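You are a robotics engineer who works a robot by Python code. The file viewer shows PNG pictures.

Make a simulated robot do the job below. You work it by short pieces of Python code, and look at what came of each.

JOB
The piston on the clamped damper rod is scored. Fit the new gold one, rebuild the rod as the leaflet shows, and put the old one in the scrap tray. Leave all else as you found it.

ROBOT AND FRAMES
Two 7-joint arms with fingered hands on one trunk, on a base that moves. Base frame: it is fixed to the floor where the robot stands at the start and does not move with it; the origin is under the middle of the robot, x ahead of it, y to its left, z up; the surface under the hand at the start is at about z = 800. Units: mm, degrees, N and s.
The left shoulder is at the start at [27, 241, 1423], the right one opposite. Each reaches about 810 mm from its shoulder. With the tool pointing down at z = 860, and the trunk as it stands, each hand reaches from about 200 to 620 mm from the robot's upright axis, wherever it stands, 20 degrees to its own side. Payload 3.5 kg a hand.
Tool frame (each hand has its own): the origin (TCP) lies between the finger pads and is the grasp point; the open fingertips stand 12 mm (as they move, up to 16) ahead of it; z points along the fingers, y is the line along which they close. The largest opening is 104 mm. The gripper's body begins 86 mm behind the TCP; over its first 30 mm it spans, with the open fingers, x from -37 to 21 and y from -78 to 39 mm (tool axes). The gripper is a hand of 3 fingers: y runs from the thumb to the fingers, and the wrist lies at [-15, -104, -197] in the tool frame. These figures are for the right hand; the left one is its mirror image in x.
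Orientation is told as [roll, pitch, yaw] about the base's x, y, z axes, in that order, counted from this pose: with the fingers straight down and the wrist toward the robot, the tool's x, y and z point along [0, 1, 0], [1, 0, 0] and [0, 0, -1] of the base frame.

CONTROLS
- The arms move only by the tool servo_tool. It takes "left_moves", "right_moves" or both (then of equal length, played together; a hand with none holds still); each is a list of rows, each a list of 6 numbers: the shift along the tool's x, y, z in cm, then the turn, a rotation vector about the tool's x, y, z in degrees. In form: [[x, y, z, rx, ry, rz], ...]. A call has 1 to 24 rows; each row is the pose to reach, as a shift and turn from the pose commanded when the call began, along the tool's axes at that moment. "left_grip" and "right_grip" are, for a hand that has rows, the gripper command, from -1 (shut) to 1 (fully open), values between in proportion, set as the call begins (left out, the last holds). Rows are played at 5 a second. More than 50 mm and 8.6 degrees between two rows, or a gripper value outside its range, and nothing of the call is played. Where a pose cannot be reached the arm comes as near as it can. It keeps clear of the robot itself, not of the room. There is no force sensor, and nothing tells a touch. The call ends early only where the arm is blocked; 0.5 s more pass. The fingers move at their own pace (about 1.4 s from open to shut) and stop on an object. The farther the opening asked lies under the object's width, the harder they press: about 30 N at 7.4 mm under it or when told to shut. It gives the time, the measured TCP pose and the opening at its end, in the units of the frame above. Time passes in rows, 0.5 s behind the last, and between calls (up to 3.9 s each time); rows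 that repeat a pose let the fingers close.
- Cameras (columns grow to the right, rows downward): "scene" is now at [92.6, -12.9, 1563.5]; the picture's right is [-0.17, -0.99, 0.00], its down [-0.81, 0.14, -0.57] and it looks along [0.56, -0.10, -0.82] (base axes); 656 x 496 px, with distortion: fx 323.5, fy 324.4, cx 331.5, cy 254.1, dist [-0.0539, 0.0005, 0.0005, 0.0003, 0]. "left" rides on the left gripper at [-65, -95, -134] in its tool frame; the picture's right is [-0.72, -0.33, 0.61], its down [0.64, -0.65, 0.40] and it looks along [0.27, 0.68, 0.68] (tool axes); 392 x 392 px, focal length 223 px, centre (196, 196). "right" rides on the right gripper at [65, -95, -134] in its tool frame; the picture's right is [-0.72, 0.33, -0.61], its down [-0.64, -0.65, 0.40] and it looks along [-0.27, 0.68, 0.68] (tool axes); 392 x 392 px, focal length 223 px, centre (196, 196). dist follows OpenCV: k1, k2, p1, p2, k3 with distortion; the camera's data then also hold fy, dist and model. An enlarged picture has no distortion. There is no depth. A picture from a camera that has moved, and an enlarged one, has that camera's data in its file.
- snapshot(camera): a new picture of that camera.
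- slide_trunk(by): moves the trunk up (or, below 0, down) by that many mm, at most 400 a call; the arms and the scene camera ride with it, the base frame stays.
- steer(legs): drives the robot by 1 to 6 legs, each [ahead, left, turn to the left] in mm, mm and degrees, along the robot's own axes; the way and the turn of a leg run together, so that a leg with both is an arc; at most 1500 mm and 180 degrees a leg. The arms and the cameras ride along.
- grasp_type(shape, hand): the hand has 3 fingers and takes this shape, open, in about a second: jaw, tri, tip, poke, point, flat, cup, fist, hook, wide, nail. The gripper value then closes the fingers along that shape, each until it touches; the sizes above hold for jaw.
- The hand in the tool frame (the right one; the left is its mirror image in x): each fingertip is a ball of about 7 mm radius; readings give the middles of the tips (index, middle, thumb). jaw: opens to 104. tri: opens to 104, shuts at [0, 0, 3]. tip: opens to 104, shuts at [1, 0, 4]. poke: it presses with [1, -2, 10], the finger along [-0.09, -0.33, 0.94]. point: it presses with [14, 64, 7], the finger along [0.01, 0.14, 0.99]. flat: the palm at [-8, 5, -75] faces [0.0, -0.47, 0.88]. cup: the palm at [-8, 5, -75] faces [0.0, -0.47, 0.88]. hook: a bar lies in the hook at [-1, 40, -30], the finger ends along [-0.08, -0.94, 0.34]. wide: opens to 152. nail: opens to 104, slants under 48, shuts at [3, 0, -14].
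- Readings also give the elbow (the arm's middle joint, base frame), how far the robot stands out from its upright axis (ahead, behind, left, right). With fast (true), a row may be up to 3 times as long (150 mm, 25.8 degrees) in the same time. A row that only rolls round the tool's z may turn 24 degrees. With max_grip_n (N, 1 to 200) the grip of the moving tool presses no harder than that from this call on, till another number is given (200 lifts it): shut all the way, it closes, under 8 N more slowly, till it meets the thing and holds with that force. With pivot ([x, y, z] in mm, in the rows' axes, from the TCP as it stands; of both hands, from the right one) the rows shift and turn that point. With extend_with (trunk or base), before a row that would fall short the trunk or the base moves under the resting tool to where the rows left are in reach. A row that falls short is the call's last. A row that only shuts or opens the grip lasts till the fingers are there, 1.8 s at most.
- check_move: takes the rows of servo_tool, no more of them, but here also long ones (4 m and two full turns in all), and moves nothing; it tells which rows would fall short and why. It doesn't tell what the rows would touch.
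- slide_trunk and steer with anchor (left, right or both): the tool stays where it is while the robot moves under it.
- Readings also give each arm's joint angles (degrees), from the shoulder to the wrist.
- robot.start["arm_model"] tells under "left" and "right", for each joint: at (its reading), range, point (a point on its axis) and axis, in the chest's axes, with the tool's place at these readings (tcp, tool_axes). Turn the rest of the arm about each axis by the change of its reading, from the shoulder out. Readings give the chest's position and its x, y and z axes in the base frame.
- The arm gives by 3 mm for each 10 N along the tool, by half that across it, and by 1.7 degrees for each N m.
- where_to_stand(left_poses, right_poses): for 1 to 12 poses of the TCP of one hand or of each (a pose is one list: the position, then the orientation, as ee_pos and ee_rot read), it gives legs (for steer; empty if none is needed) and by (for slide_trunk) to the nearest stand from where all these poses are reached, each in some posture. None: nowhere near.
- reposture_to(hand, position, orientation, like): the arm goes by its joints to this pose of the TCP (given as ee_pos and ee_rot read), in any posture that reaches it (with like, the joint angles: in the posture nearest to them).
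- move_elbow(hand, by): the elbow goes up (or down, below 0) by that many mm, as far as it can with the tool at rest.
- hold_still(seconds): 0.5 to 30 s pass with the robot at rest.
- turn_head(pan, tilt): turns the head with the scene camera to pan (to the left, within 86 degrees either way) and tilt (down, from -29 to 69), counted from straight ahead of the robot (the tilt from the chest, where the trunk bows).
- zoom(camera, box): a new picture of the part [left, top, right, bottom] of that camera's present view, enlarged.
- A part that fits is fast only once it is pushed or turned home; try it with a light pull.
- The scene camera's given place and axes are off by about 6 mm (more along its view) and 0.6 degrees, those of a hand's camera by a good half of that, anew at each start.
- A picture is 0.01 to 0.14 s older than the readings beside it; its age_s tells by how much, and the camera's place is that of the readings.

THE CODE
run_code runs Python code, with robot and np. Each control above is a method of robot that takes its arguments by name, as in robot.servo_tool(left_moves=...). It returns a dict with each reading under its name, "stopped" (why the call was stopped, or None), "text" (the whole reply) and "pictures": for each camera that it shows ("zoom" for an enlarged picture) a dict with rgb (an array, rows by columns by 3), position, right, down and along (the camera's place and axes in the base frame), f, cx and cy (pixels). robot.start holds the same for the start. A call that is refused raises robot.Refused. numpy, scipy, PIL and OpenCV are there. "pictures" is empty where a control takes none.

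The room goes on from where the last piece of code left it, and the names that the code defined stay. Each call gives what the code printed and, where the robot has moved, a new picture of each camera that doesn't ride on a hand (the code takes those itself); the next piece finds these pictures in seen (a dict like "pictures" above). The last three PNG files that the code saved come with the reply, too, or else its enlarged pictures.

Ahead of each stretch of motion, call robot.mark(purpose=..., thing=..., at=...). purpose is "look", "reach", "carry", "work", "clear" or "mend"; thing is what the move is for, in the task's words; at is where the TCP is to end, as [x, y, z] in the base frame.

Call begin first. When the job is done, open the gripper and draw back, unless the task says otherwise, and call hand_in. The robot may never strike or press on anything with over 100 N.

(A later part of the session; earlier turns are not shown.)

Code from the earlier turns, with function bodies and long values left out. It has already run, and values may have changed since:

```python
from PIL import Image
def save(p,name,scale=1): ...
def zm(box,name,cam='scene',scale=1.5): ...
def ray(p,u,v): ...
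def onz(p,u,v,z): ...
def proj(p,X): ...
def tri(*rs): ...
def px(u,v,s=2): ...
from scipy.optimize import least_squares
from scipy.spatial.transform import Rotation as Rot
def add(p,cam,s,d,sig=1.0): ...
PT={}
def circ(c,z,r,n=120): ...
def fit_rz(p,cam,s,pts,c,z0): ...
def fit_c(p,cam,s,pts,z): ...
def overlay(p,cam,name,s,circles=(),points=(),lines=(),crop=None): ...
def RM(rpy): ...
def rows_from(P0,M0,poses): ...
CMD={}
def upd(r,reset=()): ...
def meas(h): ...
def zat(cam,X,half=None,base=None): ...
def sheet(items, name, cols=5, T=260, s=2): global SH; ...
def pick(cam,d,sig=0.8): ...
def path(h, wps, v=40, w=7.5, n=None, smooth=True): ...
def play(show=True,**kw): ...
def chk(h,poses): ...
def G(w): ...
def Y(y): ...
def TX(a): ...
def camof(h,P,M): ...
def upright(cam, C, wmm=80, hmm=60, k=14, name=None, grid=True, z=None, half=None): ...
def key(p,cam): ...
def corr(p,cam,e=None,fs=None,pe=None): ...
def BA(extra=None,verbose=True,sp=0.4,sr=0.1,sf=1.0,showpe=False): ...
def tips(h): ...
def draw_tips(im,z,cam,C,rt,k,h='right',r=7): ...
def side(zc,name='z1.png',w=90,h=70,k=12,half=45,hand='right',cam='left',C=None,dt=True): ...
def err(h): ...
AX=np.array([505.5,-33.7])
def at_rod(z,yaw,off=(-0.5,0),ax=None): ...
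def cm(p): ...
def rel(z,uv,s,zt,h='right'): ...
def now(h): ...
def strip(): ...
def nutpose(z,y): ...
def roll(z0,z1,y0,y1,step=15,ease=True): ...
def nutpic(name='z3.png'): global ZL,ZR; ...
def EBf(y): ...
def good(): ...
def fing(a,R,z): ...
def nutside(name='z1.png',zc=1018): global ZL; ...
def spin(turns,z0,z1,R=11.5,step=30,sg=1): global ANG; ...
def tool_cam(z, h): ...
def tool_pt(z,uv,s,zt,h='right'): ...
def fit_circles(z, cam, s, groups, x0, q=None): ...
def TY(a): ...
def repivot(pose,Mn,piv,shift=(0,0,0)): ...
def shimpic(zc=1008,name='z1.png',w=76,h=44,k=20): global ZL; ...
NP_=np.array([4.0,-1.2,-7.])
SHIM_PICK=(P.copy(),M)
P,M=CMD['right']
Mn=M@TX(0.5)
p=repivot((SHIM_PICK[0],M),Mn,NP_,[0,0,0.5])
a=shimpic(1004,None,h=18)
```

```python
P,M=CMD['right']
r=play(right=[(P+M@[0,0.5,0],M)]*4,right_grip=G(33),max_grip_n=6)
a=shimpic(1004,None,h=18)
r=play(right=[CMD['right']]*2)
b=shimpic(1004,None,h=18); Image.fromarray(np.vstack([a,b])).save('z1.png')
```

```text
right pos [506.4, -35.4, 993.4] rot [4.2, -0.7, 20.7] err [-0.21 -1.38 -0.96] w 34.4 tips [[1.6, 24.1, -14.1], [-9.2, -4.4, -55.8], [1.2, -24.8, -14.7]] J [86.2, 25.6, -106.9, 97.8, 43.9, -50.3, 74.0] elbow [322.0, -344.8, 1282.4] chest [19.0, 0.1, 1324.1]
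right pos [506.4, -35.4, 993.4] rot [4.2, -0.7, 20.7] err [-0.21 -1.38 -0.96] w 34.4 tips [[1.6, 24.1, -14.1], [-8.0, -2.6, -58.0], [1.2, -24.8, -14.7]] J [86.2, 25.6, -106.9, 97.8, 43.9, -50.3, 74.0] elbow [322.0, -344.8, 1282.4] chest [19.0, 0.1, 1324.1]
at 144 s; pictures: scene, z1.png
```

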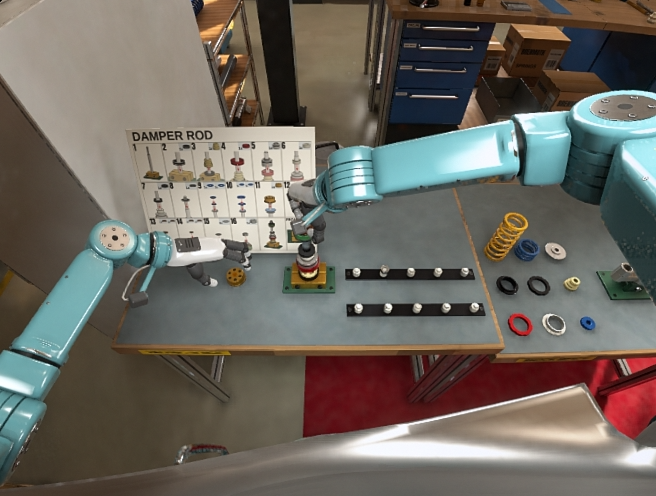

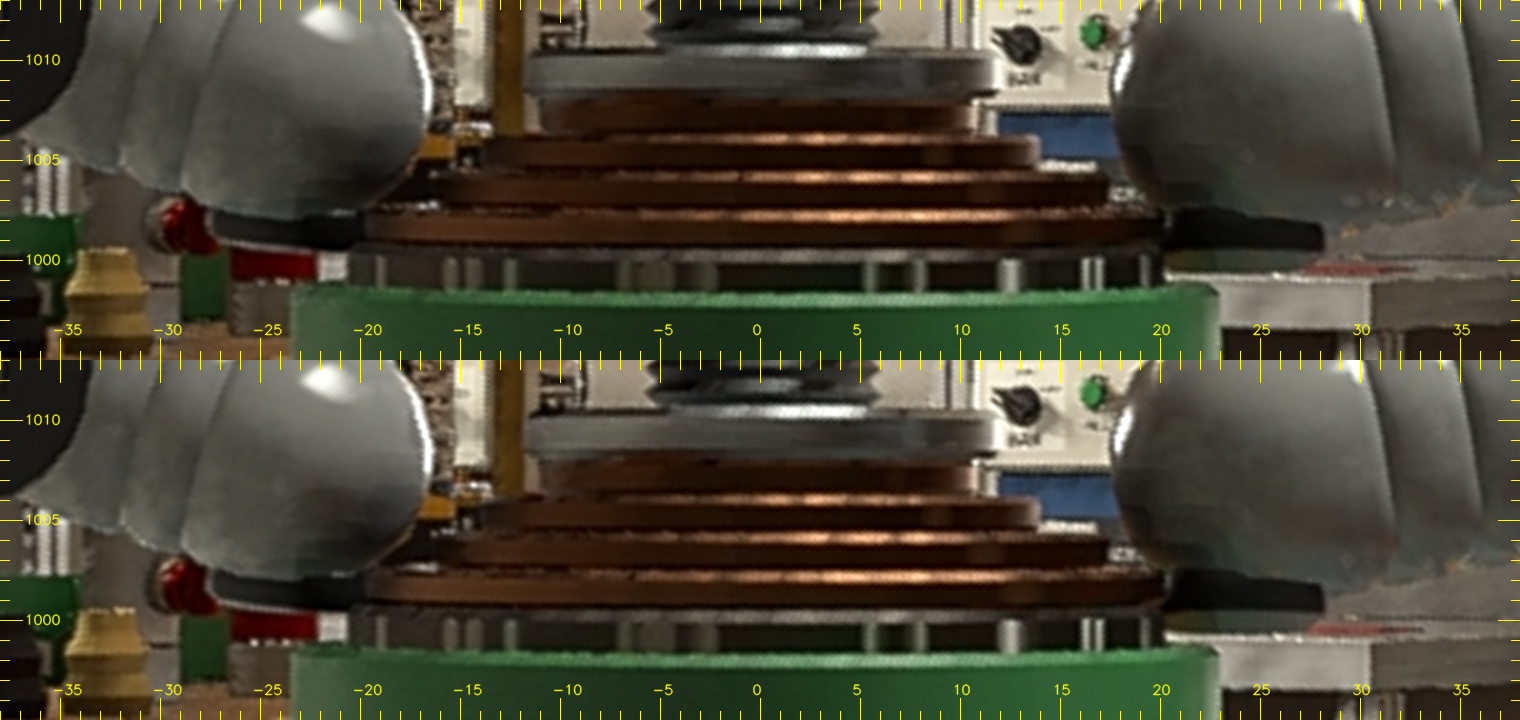

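```python
P,M=CMD['right']; p=repivot((P,M),M@TX(1.3),NP_,[0,0,-0.1])
r=play(right=[p]*5,right_grip=G(29.8),max_grip_n=5)
a=shimpic(1005,'z1.png',h=20)
```

```text
right pos [507.1, -35.0, 992.9] rot [3.7, 0.5, 20.9] err [ 0.64 -0.92 -1.33] w 33.9 tips [[1.6, 24.1, -14.1], [-8.0, -2.6, -58.0], [1.2, -24.8, -14.7]] J [86.8, 24.9, -107.1, 96.8, 46.5, -50.5, 72.4] elbow [318.9, -344.3, 1283.6] chest [19.1, 0.3, 1324.1]
at 145 s; pictures: scene, z1.png
```

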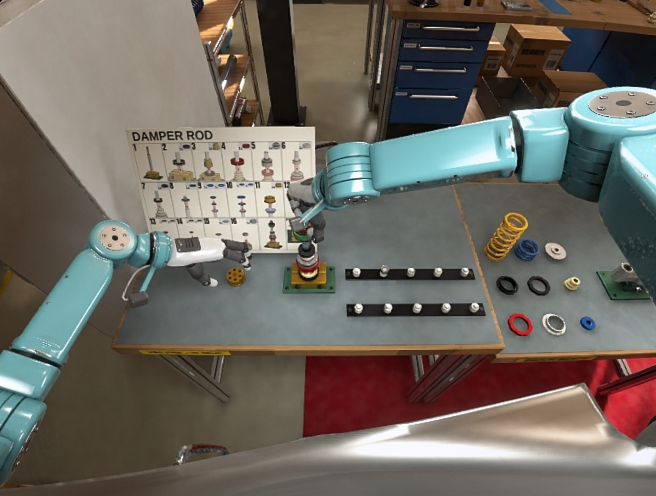

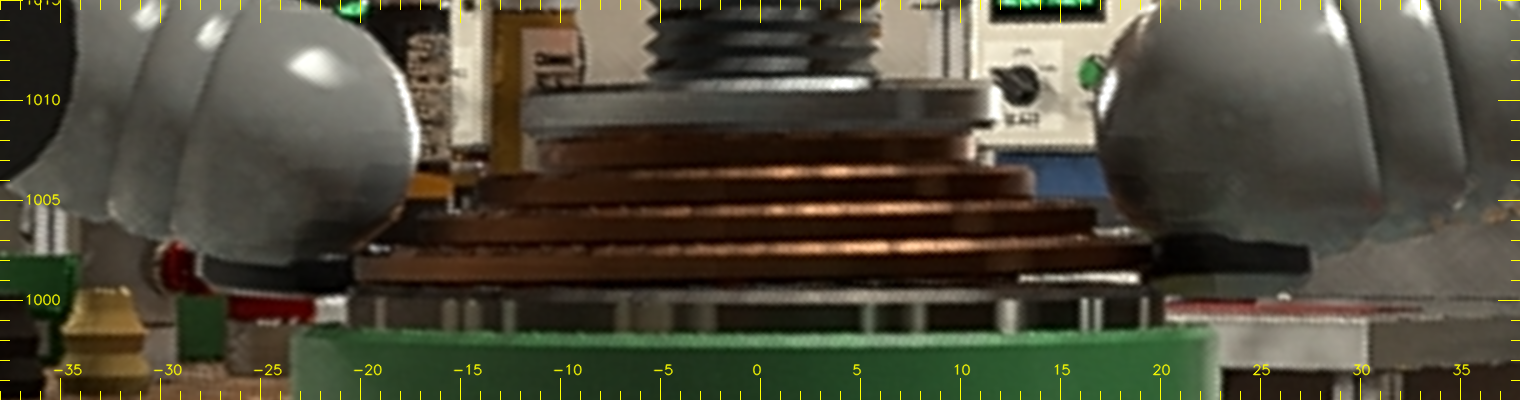

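```python
robot.mark(purpose='carry',thing='washer and brown shims',at=[505.5,-35,1030])
P,M=CMD['right']; SHIM_PICK=(P.copy(),M)
r=play(right=[(P+[0,0,d],M) for d in (0.7,1.8,3.2,4.4,5)])
a=shimpic(1009,'z1.png',h=26)
```

```text
right pos [505.7, -33.6, 997.6] rot [4.0, 0.6, 20.8] err [-0.76  0.48 -1.63] w 33.9 tips [[1.6, 24.1, -14.1], [-8.0, -2.6, -58.0], [1.2, -24.8, -14.7]] J [87.3, 25.1, -106.8, 97.2, 47.2, -51.0, 72.1] elbow [322.5, -344.4, 1289.4] chest [19.2, 0.3, 1324.1]
at 147 s; pictures: scene, z1.png
```

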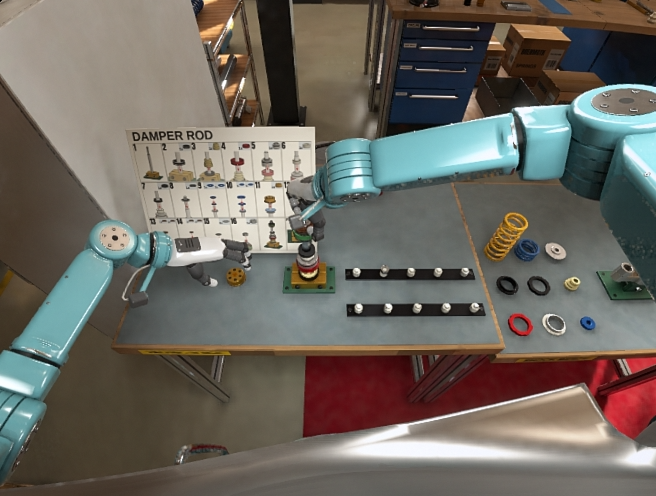

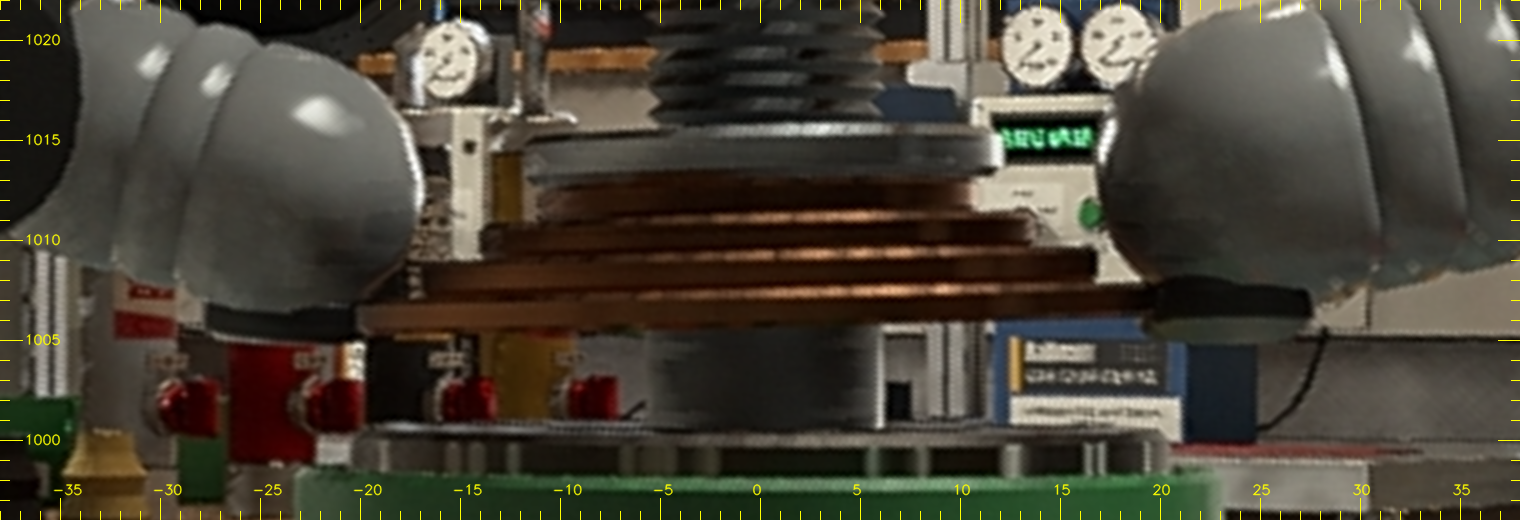

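```python
P,M=CMD['right']; p=repivot((P,M),M@TX(-1.2),NP_,[0,0,13])
r=play(right=path('right',[p],n=9))
a=shimpic(1022,'z1.png',h=26)
ZR=zat('right',now('right')[0]+[0,0,8],half=65); a1=overlay(ZR,'right','z2.png',2.5,points=[PT['rod']])
```

```text
right pos [507.6, -35.9, 1010.9] rot [3.8, -0.5, 20.9] err [ 1.01 -1.87 -1.36] w 33.8 tips [[1.6, 24.1, -14.1], [-8.0, -2.6, -58.0], [1.2, -24.8, -14.7]] J [89.4, 25.7, -107.3, 99.2, 47.1, -51.4, 73.4] elbow [322.4, -345.4, 1293.8] chest [19.8, -0.3, 1322.3]
at 149 s; pictures: scene, z1.png, z2.png
```

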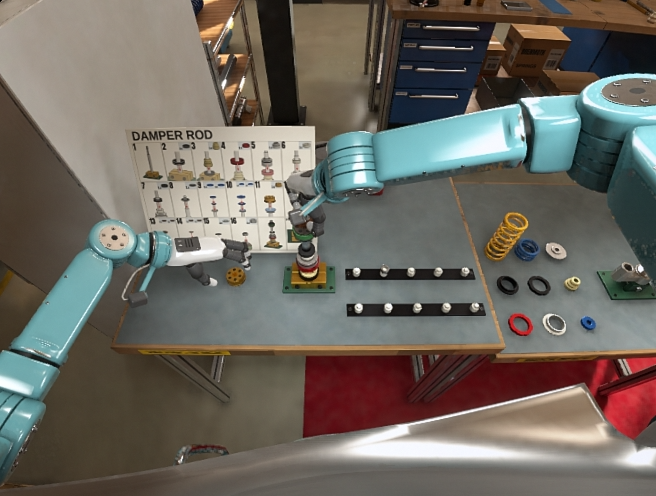

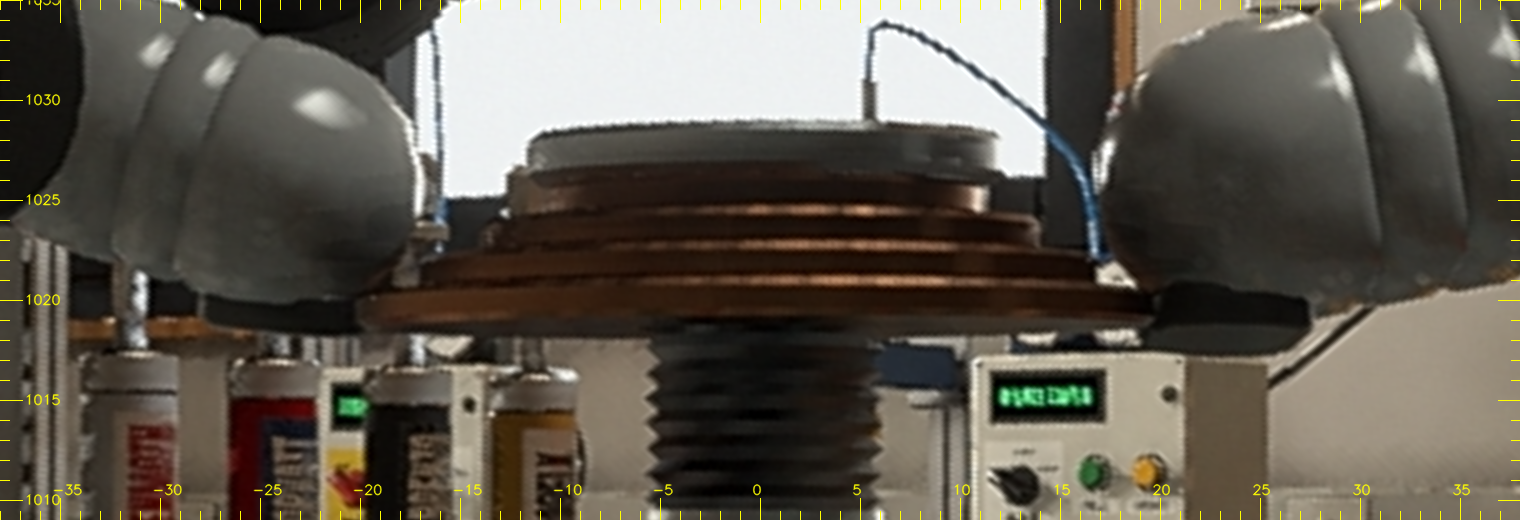

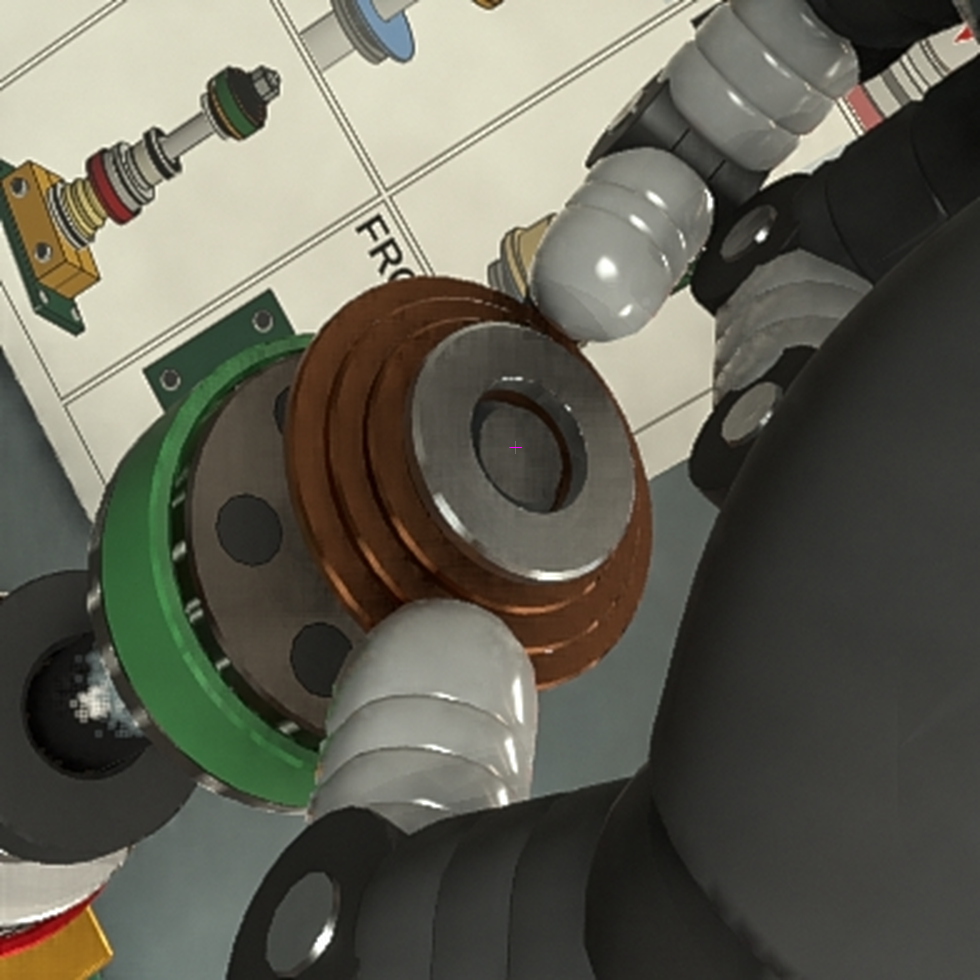

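```python
P,M=CMD['right']
r=play(right=path('right',[(P+[0,0,6.8],M)],n=5))
a=shimpic(1029,'z1.png',h=26)
ZR=zat('right',now('right')[0]+[0,0,8],half=65); a1=overlay(ZR,'right','z2.png',2.5,points=[PT['rod']])
```

```text
right pos [506.2, -35.6, 1018.4] rot [3.8, -0.5, 20.9] err [-0.39 -1.57 -0.66] w 33.8 tips [[1.6, 24.1, -14.1], [-8.0, -2.6, -58.0], [1.2, -24.8, -14.7]] J [90.1, 26.0, -106.9, 99.7, 48.0, -51.8, 72.9] elbow [318.9, -347.6, 1298.7] chest [19.8, -0.2, 1322.3]
at 150 s; pictures: scene, z1.png, z2.png
```

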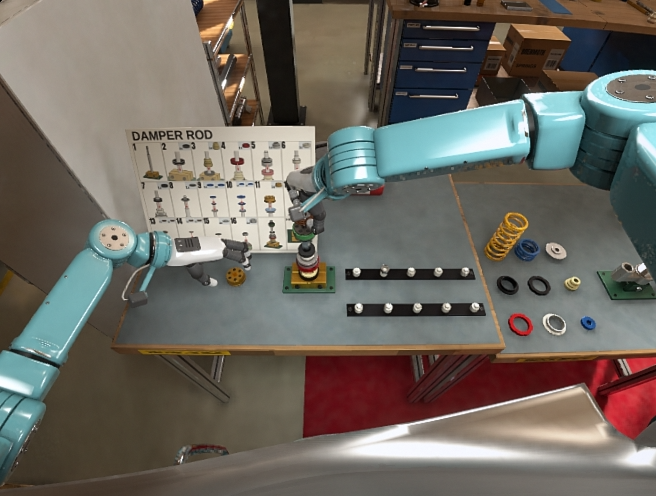

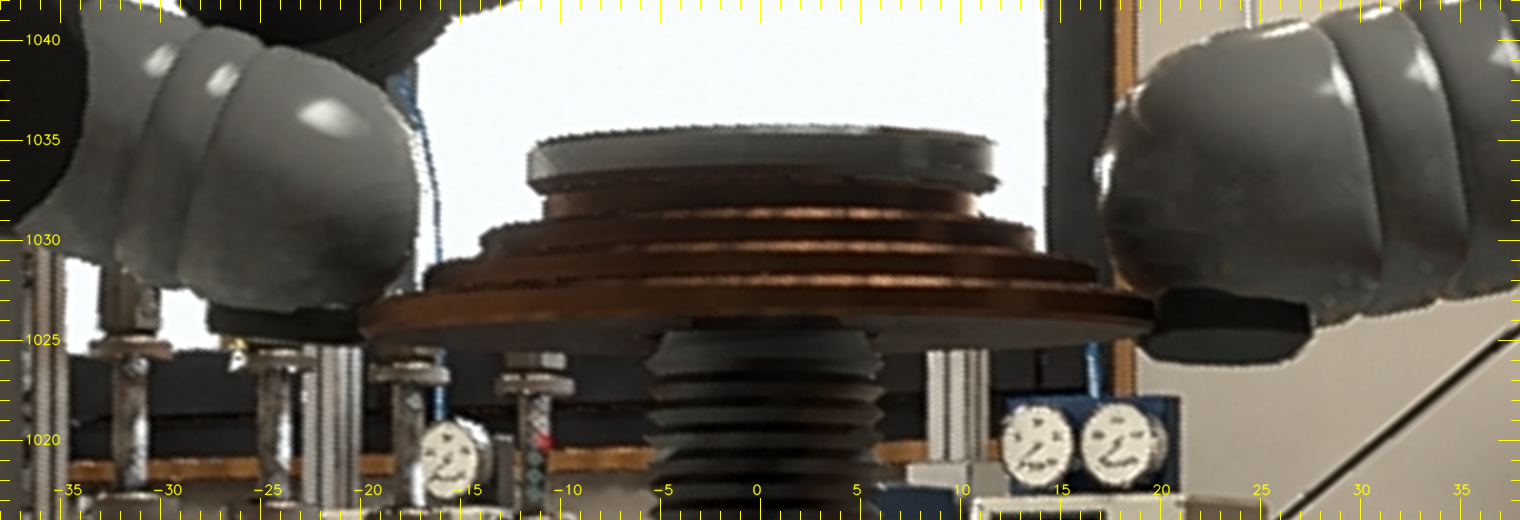

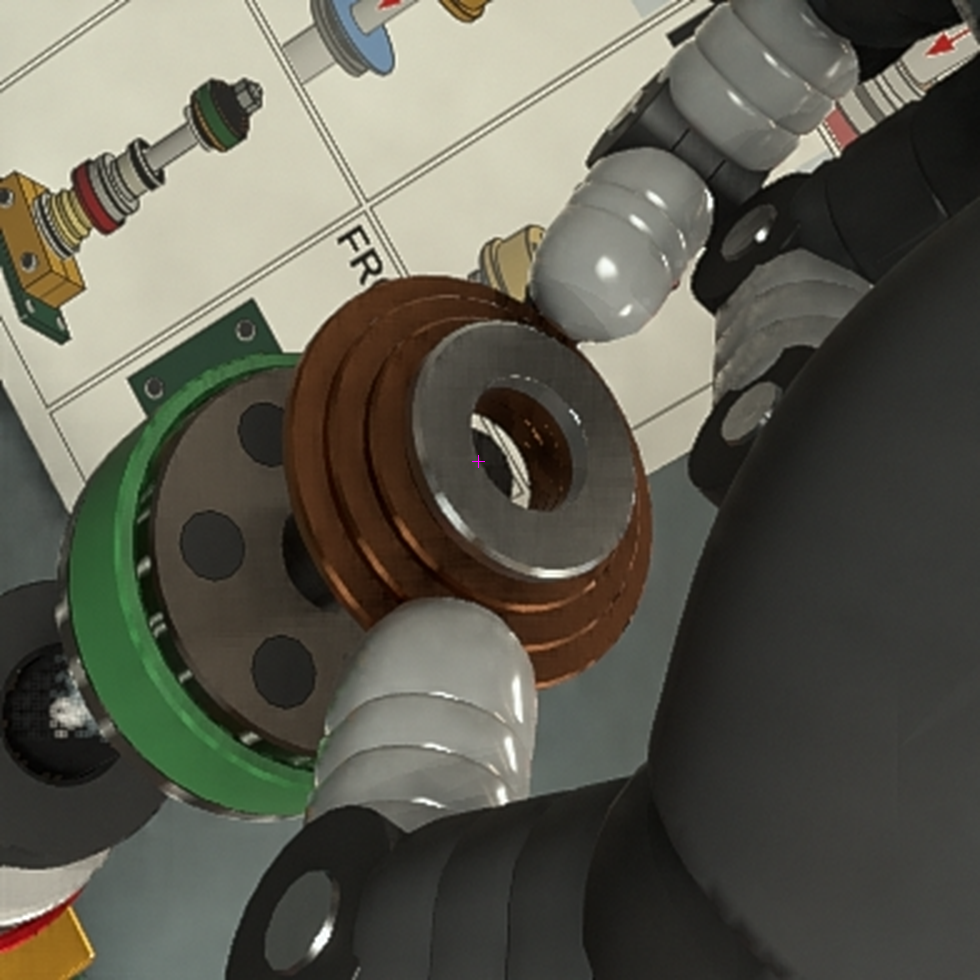

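```python
ZSH=ZR; P,M=CMD['right']; SHIM_TOP=(P.copy(),M)
SC=M.T@(np.array([*AX,1025.7])-(P+[0.3,-1.0,-0.6])); print('stack centre in tool',SC)
Mp=Rot.from_euler('z',24,degrees=True).as_matrix()@M; F1=PT['F1']
tgt=np.array([*F1[:2],F1[2]+11])-Mp@SC-np.array([0.5,-0.6,-1.0])
robot.mark(purpose='carry',thing='washer and brown shims to a peg',at=list(tgt-[0,0,17]))
Mh=Rot.from_euler('z',8,degrees=True).as_matrix()@M
ps=path('right',[(P+[0,0,12],M),([P[0]-1,P[1]-60,P[2]+14],Mh),([tgt[0],tgt[1]+8,P[2]-30],Mp),(tgt+[0,0,50],Mp),(tgt,Mp)],n=24)
print(max(np.linalg.norm(b[0]-a[0]) for a,b in zip(ps,ps[1:])),np.array([p[0] for p in ps])[:10])
r=play(right=ps)
ZR=zat('right',now('right')[0]+[0,0,-5],half=62); a1=overlay(ZR,'right','z2.png',2.5,circles=[(F1,F1[2]-17.5,9.3),(F1,F1[2]-6.3,9.3)])
ZSc=zat('scene',F1+[0,0,8],half=27); overlay(ZSc,'scene','z3.png',1.6,circles=[(F1,F1[2]-17.5,9.3)]);
```

```text
stack centre in tool [ 2.24 -0.75 -7.11]
22.293005145834677 [[ 506.59  -34.03 1021.02]
 [ 506.59  -34.03 1027.15]
 [ 506.59  -34.24 1031.25]
 [ 506.52  -40.2  1031.98]
 [ 506.31  -56.11 1032.61]
 [ 505.95  -78.4  1032.97]
 [ 505.55  -95.18 1033.03]
 [ 504.89 -107.04 1029.85]
 [ 503.95 -118.24 1022.37]
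 [ 502.98 -127.91 1012.04]]
right pos [501.6, -147.5, 829.8] rot [3.9, -0.5, 44.7] err [-0.36 -0.46 -0.59] w 33.8 tips [[1.6, 24.1, -14.1], [-9.3, -3.4, -56.1], [2.1, -24.9, -14.8]] J [70.7, 31.7, -115.5, 71.2, 88.7, -11.8, -3.3] elbow [282.9, -376.6, 1208.1] chest [20.3, 0.2, 1322.9]
at 155 s; pictures: scene, z2.png, z3.png
```

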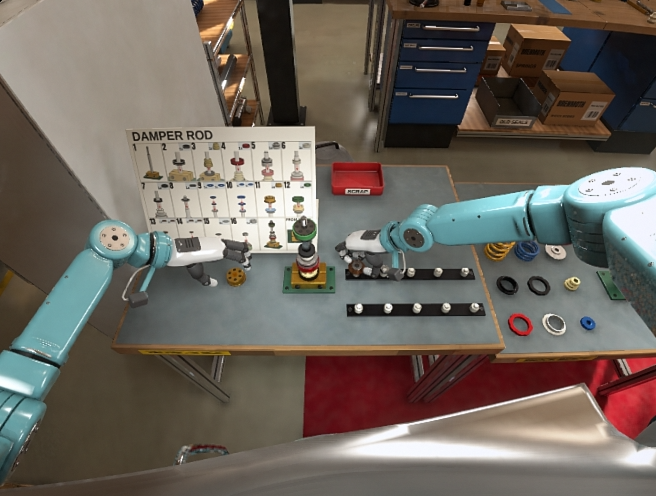

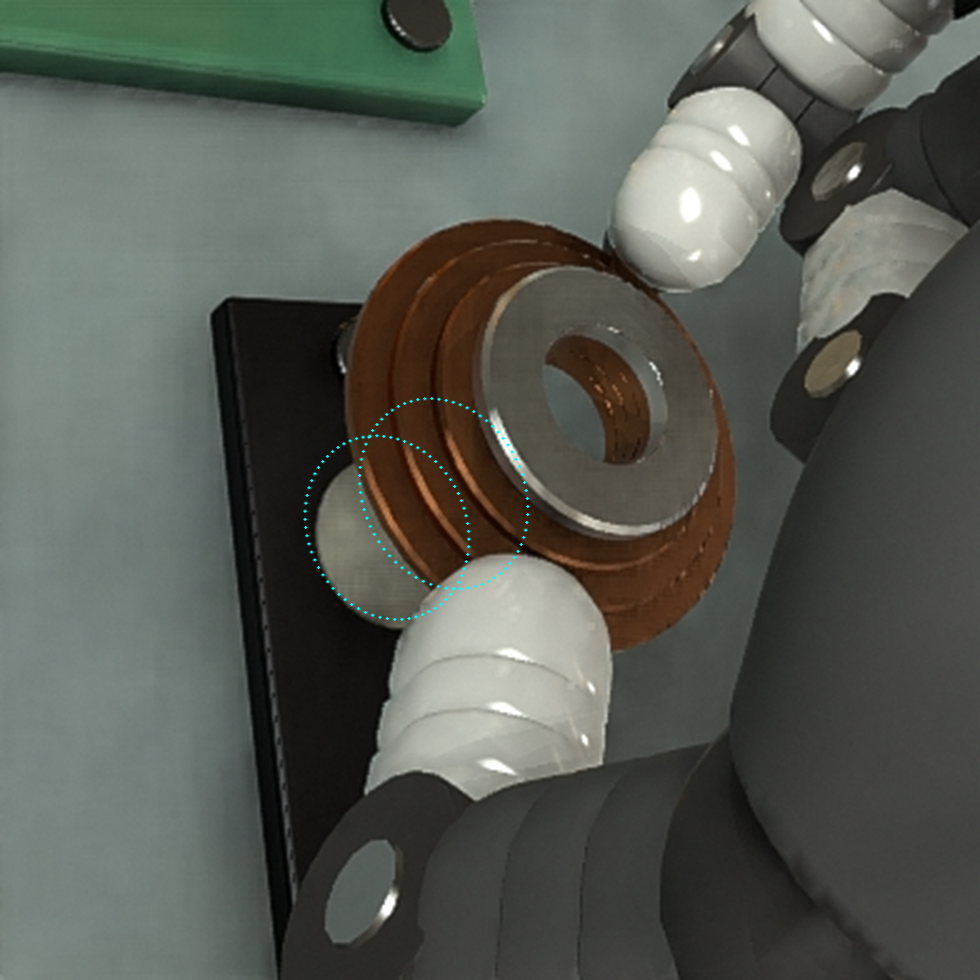

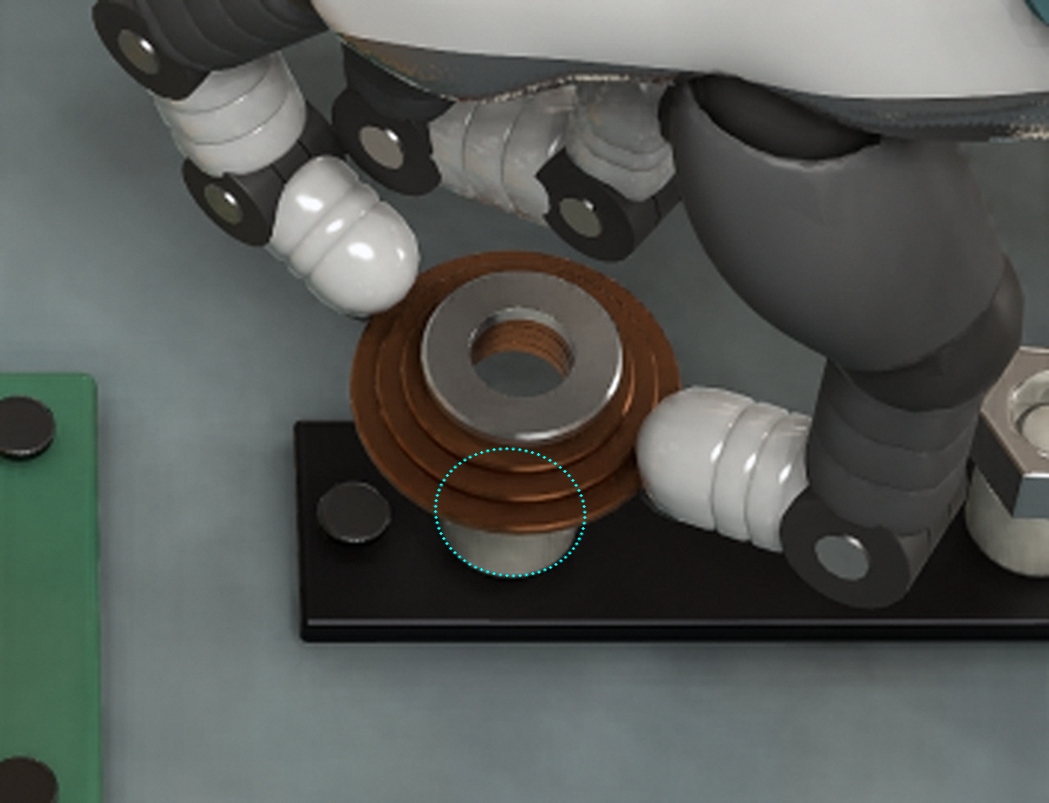

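```python
pr_,res=fit_circles(ZR,'right',2.5,[([(315,535),(327,490),(350,467),(335,595),(375,624)],-17.5,9.3)],F1); print(pr_-F1,res)
q=corr(ZR,'right'); print('bs_nr',onz(q,*px(418,19,2.5),PT['bs_nl'][2]))
ps_,res=fit_circles(ZSc,'scene',1.6,[([(447,530),(470,563),(511,576),(553,562),(574,530)],-17.5,9.3)],F1); print(ps_-F1,res)
def ell(p,cam,s,pts,r,z0,shift):
    q=corr(p,cam); q['position']=q['position']-shift
    return q,pts,s,r
def fit3(views,x0):
    # circle of known radius seen in several pictures: centre and tilt
    def f(x):
        n=np.array([x[3],x[4],1.]); n/=np.linalg.norm(n); out=[]
        for q,pts,s,r in views:
            for u,v in pts:
                o,d=ray(q,*px(u,v,s)); X=o+d*((x[:3]-o)@n)/(d@n); out.append(np.linalg.norm(X-x[:3])-r)
        return out+[x[3]*0.5,x[4]*0.5]
    so=least_squares(f,[*x0,0,0]); return so.x[:3],np.degrees(so.x[3:]),np.abs(so.fun).max()
v1=ell(ZR,'right',2.5,[(345,400),(385,275),(500,219),(595,248),(735,490),(700,610),(630,650),(390,530),(715,385)],20,0,pr_-F1)
v2=ell(ZSc,'scene',1.6,[(350,390),(515,251),(400,490),(520,533),(600,515),(640,305),(678,375),(440,266)],20,0,ps_-F1)
X,t,e=fit3([v1,v2],F1+[0,0,12]); print('shim 1',X-F1,t,e)
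v1=ell(ZR,'right',2.5,[(481,375),(560,266),(718,430),(640,531),(520,470),(670,312),(505,295)],12,0,pr_-F1)
v2=ell(ZSc,'scene',1.6,[(423,352),(623,355),(522,271),(524,438),(455,291),(592,414)],12,0,ps_-F1)
X,t,e=fit3([v1,v2],F1+[0,0,20]); print('washer',X-F1,t,e)
```

```text
[ 0.8  -1.91  0.  ] [ 0.21 -0.03 -0.3   0.17 -0.38]
bs_nr [522.66 -90.53 810.47]
[0.39 0.02 0.  ] [-0.86  0.15  0.48 -0.02 -0.75]
shim 1 [-1.93  1.8  13.55] [-0.57  1.76] 0.5565307509536837
washer [-2.65  1.64 22.54] [0.43 2.08] 0.3446010157639474
at 155 s; pictures: none, as the robot has not moved
```

```python
print(PT['bs_fr'])
ZLp=zat('left',F1+[0,0,8],half=33); overlay(ZLp,'left','z1.png',3,circles=[(F1,F1[2]-17.5,9.3),(F1,F1[2]-6.3,9.3),(F1,F1[2],4.5)],points=[PT['F2'],PT['N1']]);
```

```text
[522.19 -88.88 810.43]
at 155 s; pictures: z1.png
```

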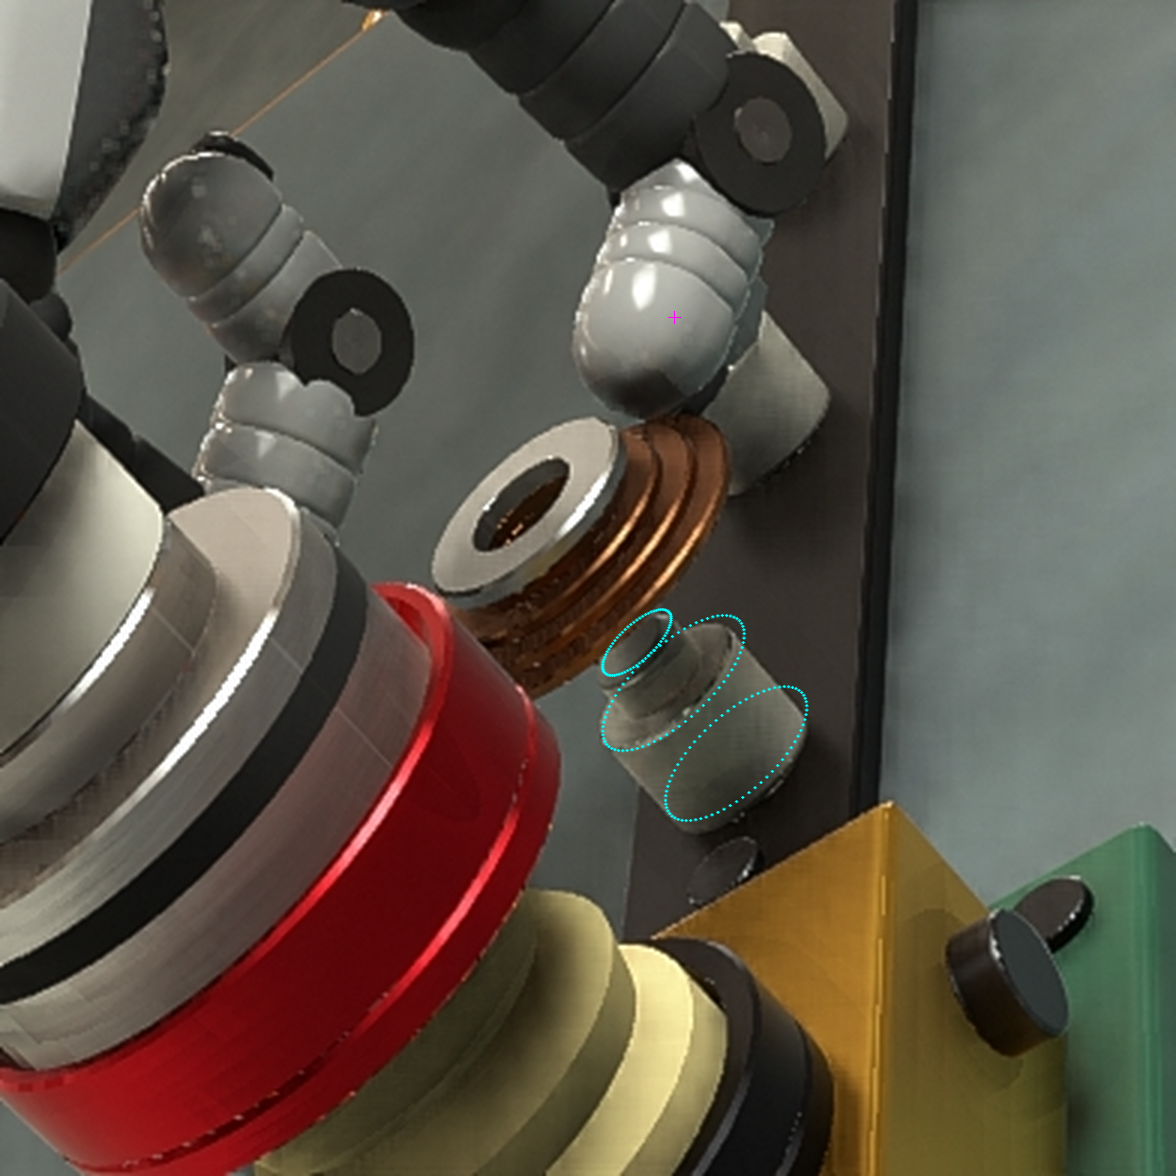

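```python
sl=onz(corr(ZLp,'left'),*px(637,647,3),F1[2])-F1; sr=np.array([0.6,-1.8,0]); ss=np.array([0,0.03,0]); print(sl)
v1=ell(ZR,'right',2.5,[(481,375),(560,266),(718,430),(640,531),(520,470),(670,312),(505,295)],12,0,sr)
v2=ell(ZSc,'scene',1.6,[(423,352),(623,355),(522,271),(524,438),(455,291),(592,414)],12,0,ss)
v3=ell(ZLp,'left',3,[(433,565),(455,592),(595,418),(616,445),(490,475),(560,540)],12,0,sl)
X,t,e=fit3([v1,v2,v3],F1+[0,0,20]); print('washer',X-F1,t,e)
v1=ell(ZR,'right',2.5,[(345,400),(385,275),(500,219),(595,248),(735,490),(700,610),(630,650),(390,530),(715,385)],20,0,sr)
v2=ell(ZSc,'scene',1.6,[(350,390),(515,251),(400,490),(520,533),(600,515),(640,305),(678,375),(440,266)],20,0,ss)
v3=ell(ZLp,'left',3,[(726,462),(700,418),(680,560),(628,620),(560,672)],20,0,sl)
X,t,e=fit3([v1,v2,v3],F1+[0,0,12]); print('shim 1',X-F1,t,e)
```

```text
[-0.01  1.13  0.  ]
washer [-1.38  1.67 21.11] [-0.86  1.66] 0.6239774691273308
shim 1 [-1.14  1.68 12.99] [-0.61  0.5 ] 0.5990516929488372
at 155 s; pictures: none, as the robot has not moved
```

```python
P,M=CMD['right']; Pn=P+[1.2,-1.7,0]
r=play(right=path('right',[(Pn+[0,0,-9],M)],n=4))
ZLp=zat('left',F1+[0,0,8],half=33); a=overlay(ZLp,'left','z1.png',3,crop=(300,350,900,900))
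ZSc=zat('scene',F1+[0,0,8],half=27); overlay(ZSc,'scene','z3.png',1.6,points=[F1+[0,0,12.1]]);
ZR=zat('right',now('right')[0]+[0,0,-5],half=62); a1=overlay(ZR,'right','z2.png',2.5)
```

```text
right pos [502.8, -151.6, 820.1] rot [3.9, -0.5, 44.9] err [-0.36 -2.86 -1.29] w 33.8 tips [[1.6, 24.1, -14.1], [-9.3, -3.4, -56.1], [2.1, -24.9, -14.8]] J [68.3, 31.3, -113.1, 68.6, 93.2, -12.4, -9.9] elbow [281.8, -375.2, 1199.7] chest [20.3, 0.1, 1322.9]
at 156 s; pictures: scene, z1.png, z3.png, z2.png
```

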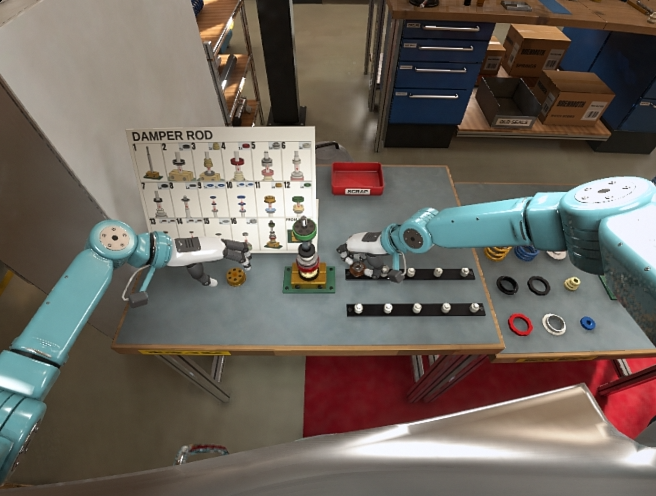

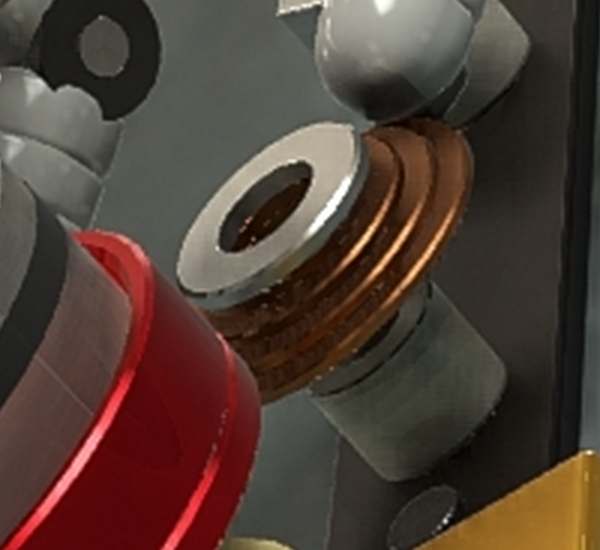

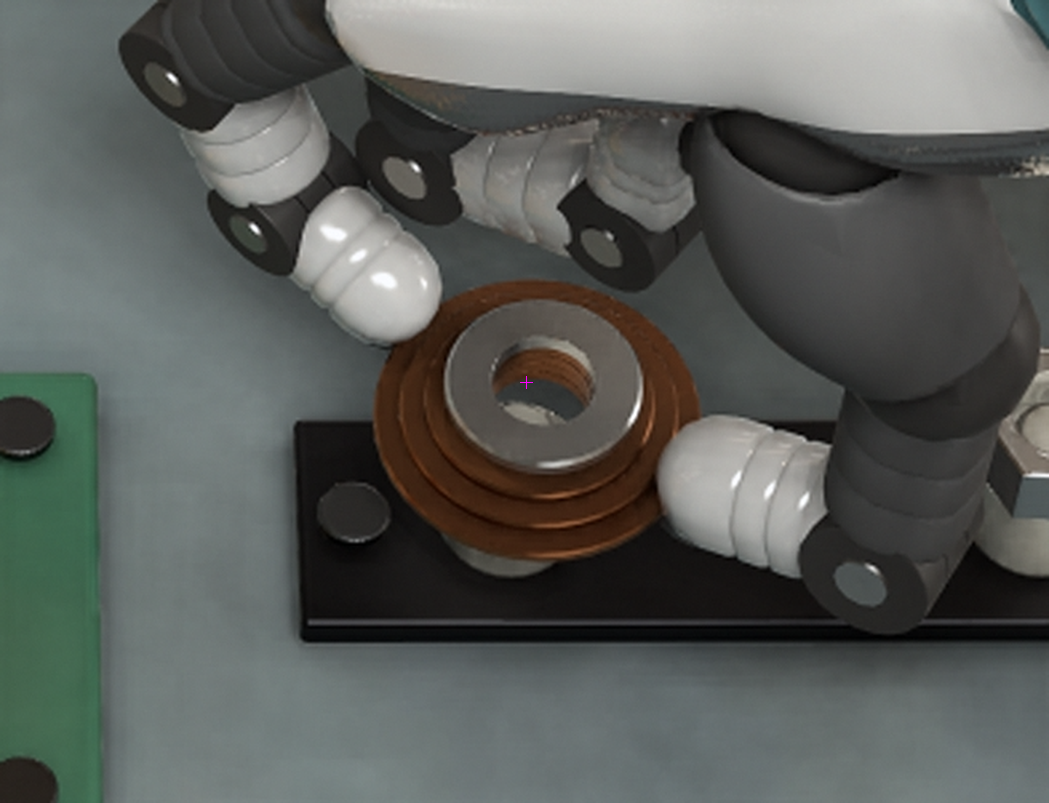

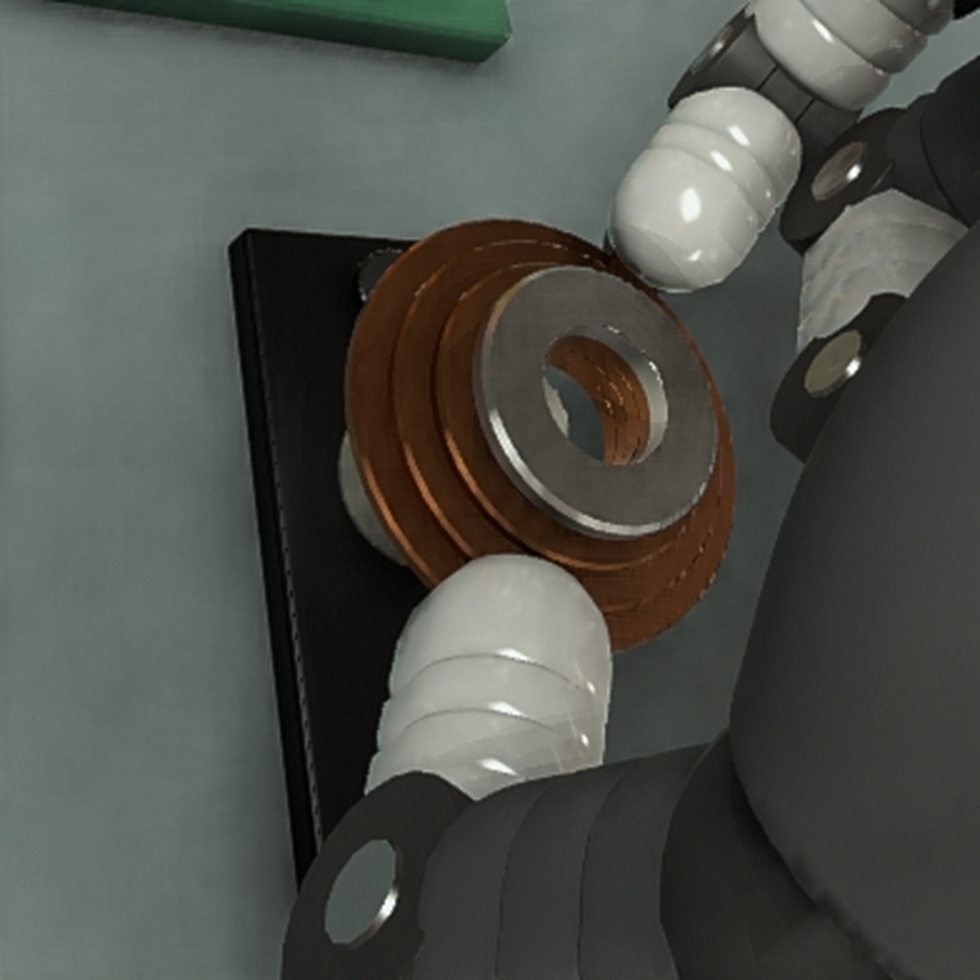

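```python
def stack_rel(uvS,uvL,ref=None):
    ref=F1 if ref is None else ref
    o1,d1=ray(corr(ZSc,'scene'),*px(*uvS,1.6)); o2,d2=ray(corr(ZLp,'left'),*px(uvL[0]+300,uvL[1]+350,3))
    X,res=tri((o1-ss,d1),(o2-sl,d2)); return X-ref,res
d,res=stack_rel((544,384),(271,209)); print(d,res)
P,M=CMD['right']; Pn=P-[d[0]*0.8,d[1]*0.8,0]
r=play(right=[(Pn,M)]*2)
ZLp=zat('left',F1+[0,0,8],half=33); a=overlay(ZLp,'left','z1.png',3,crop=(300,350,900,900))
ZSc=zat('scene',F1+[0,0,8],half=27); overlay(ZSc,'scene','z3.png',1.6,points=[F1+[0,0,d[2]]]);
```

```text
[-0.23 -2.32 11.4 ] [0.0027215731301405716, 0.002721573130141097]
right pos [502.7, -147.8, 819.4] rot [3.9, -0.6, 44.9] err [-0.64 -0.91 -1.99] w 33.8 tips [[1.6, 24.1, -14.1], [-9.3, -3.4, -56.1], [2.1, -24.9, -14.8]] J [68.6, 31.1, -113.6, 68.8, 92.2, -12.0, -8.4] elbow [280.5, -374.1, 1197.7] chest [20.3, 0.3, 1322.9]
at 157 s; pictures: scene, z1.png, z3.png
```

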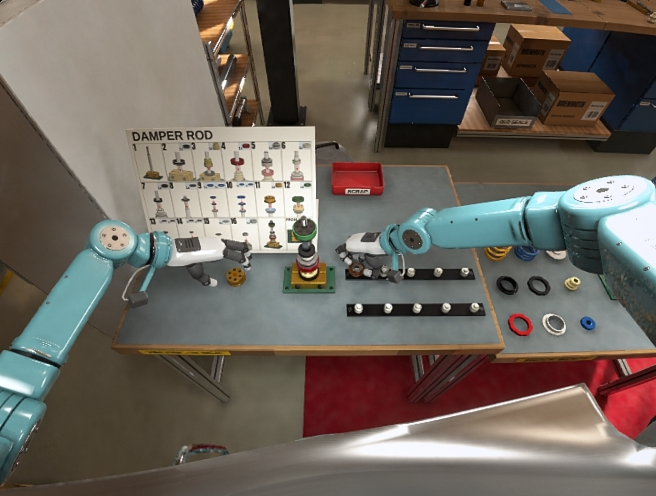

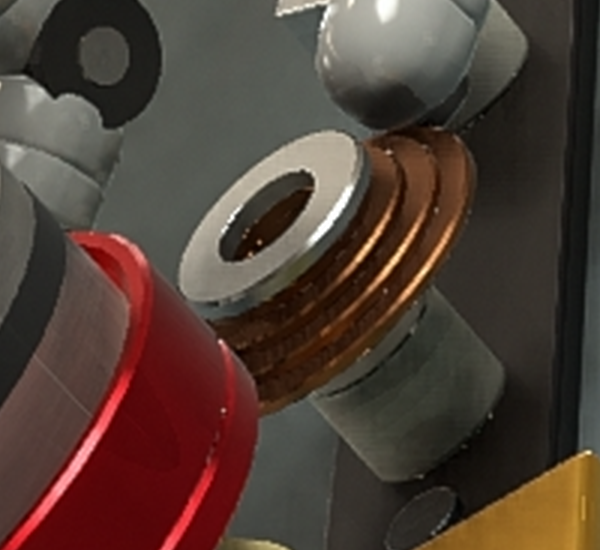

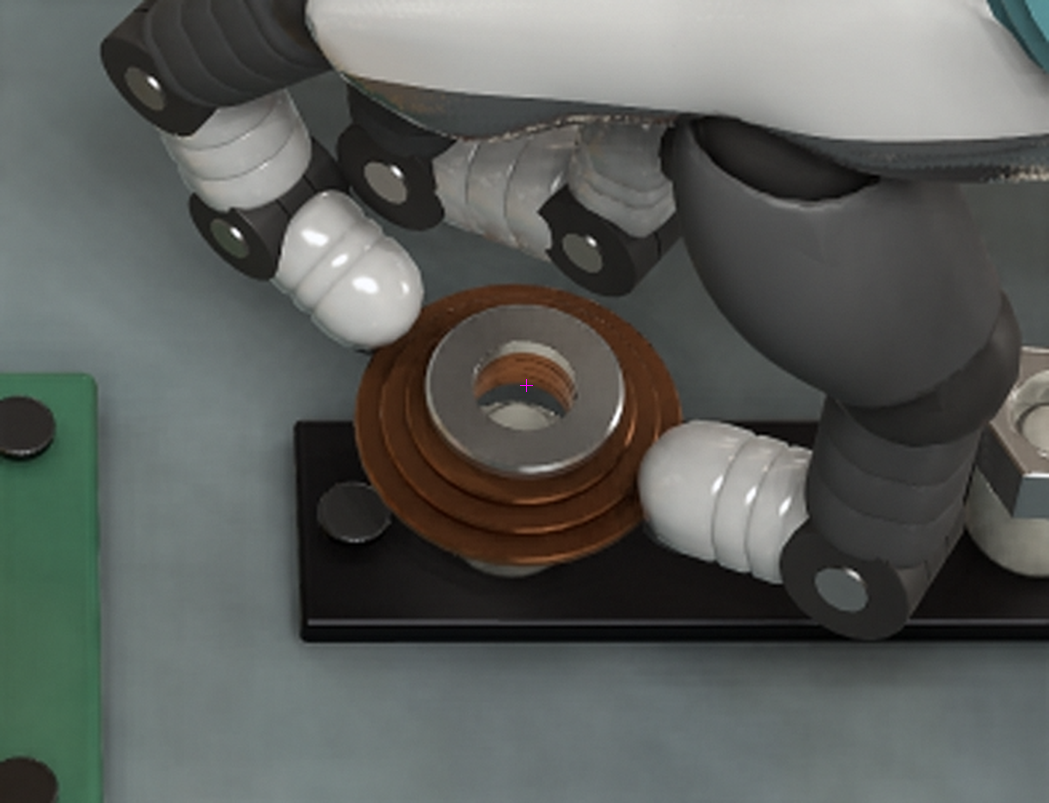

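```python
d,res=stack_rel((525,389),(272,216)); print(d,res)
P,M=CMD['right']; dz=d[2]-9.6+6.3
r=play(right=path('right',[(P+[-d[0]*0.5,-d[1]*0.5,-dz+0.1],M)],n=6))
ZLp=zat('left',F1+[0,0,8],half=33); a=overlay(ZLp,'left','z1.png',3,crop=(300,350,900,900))
ZSc=zat('scene',F1+[0,0,8],half=27); overlay(ZSc,'scene','z3.png',1.6,points=[F1+[0,0,3.3]]);
```

```text
[-0.67  0.24 11.8 ] [0.07101685551171064, 0.07101685551169365]
right pos [503.1, -147.9, 811.7] rot [3.9, -0.5, 44.9] err [-0.57 -0.89 -1.29] w 33.7 tips [[1.6, 24.1, -14.1], [-9.3, -3.4, -56.1], [2.1, -24.9, -14.8]] J [66.3, 30.5, -111.2, 66.4, 95.3, -12.7, -13.6] elbow [280.9, -369.8, 1189.9] chest [20.3, 0.1, 1322.9]
at 158 s; pictures: scene, z1.png, z3.png
```

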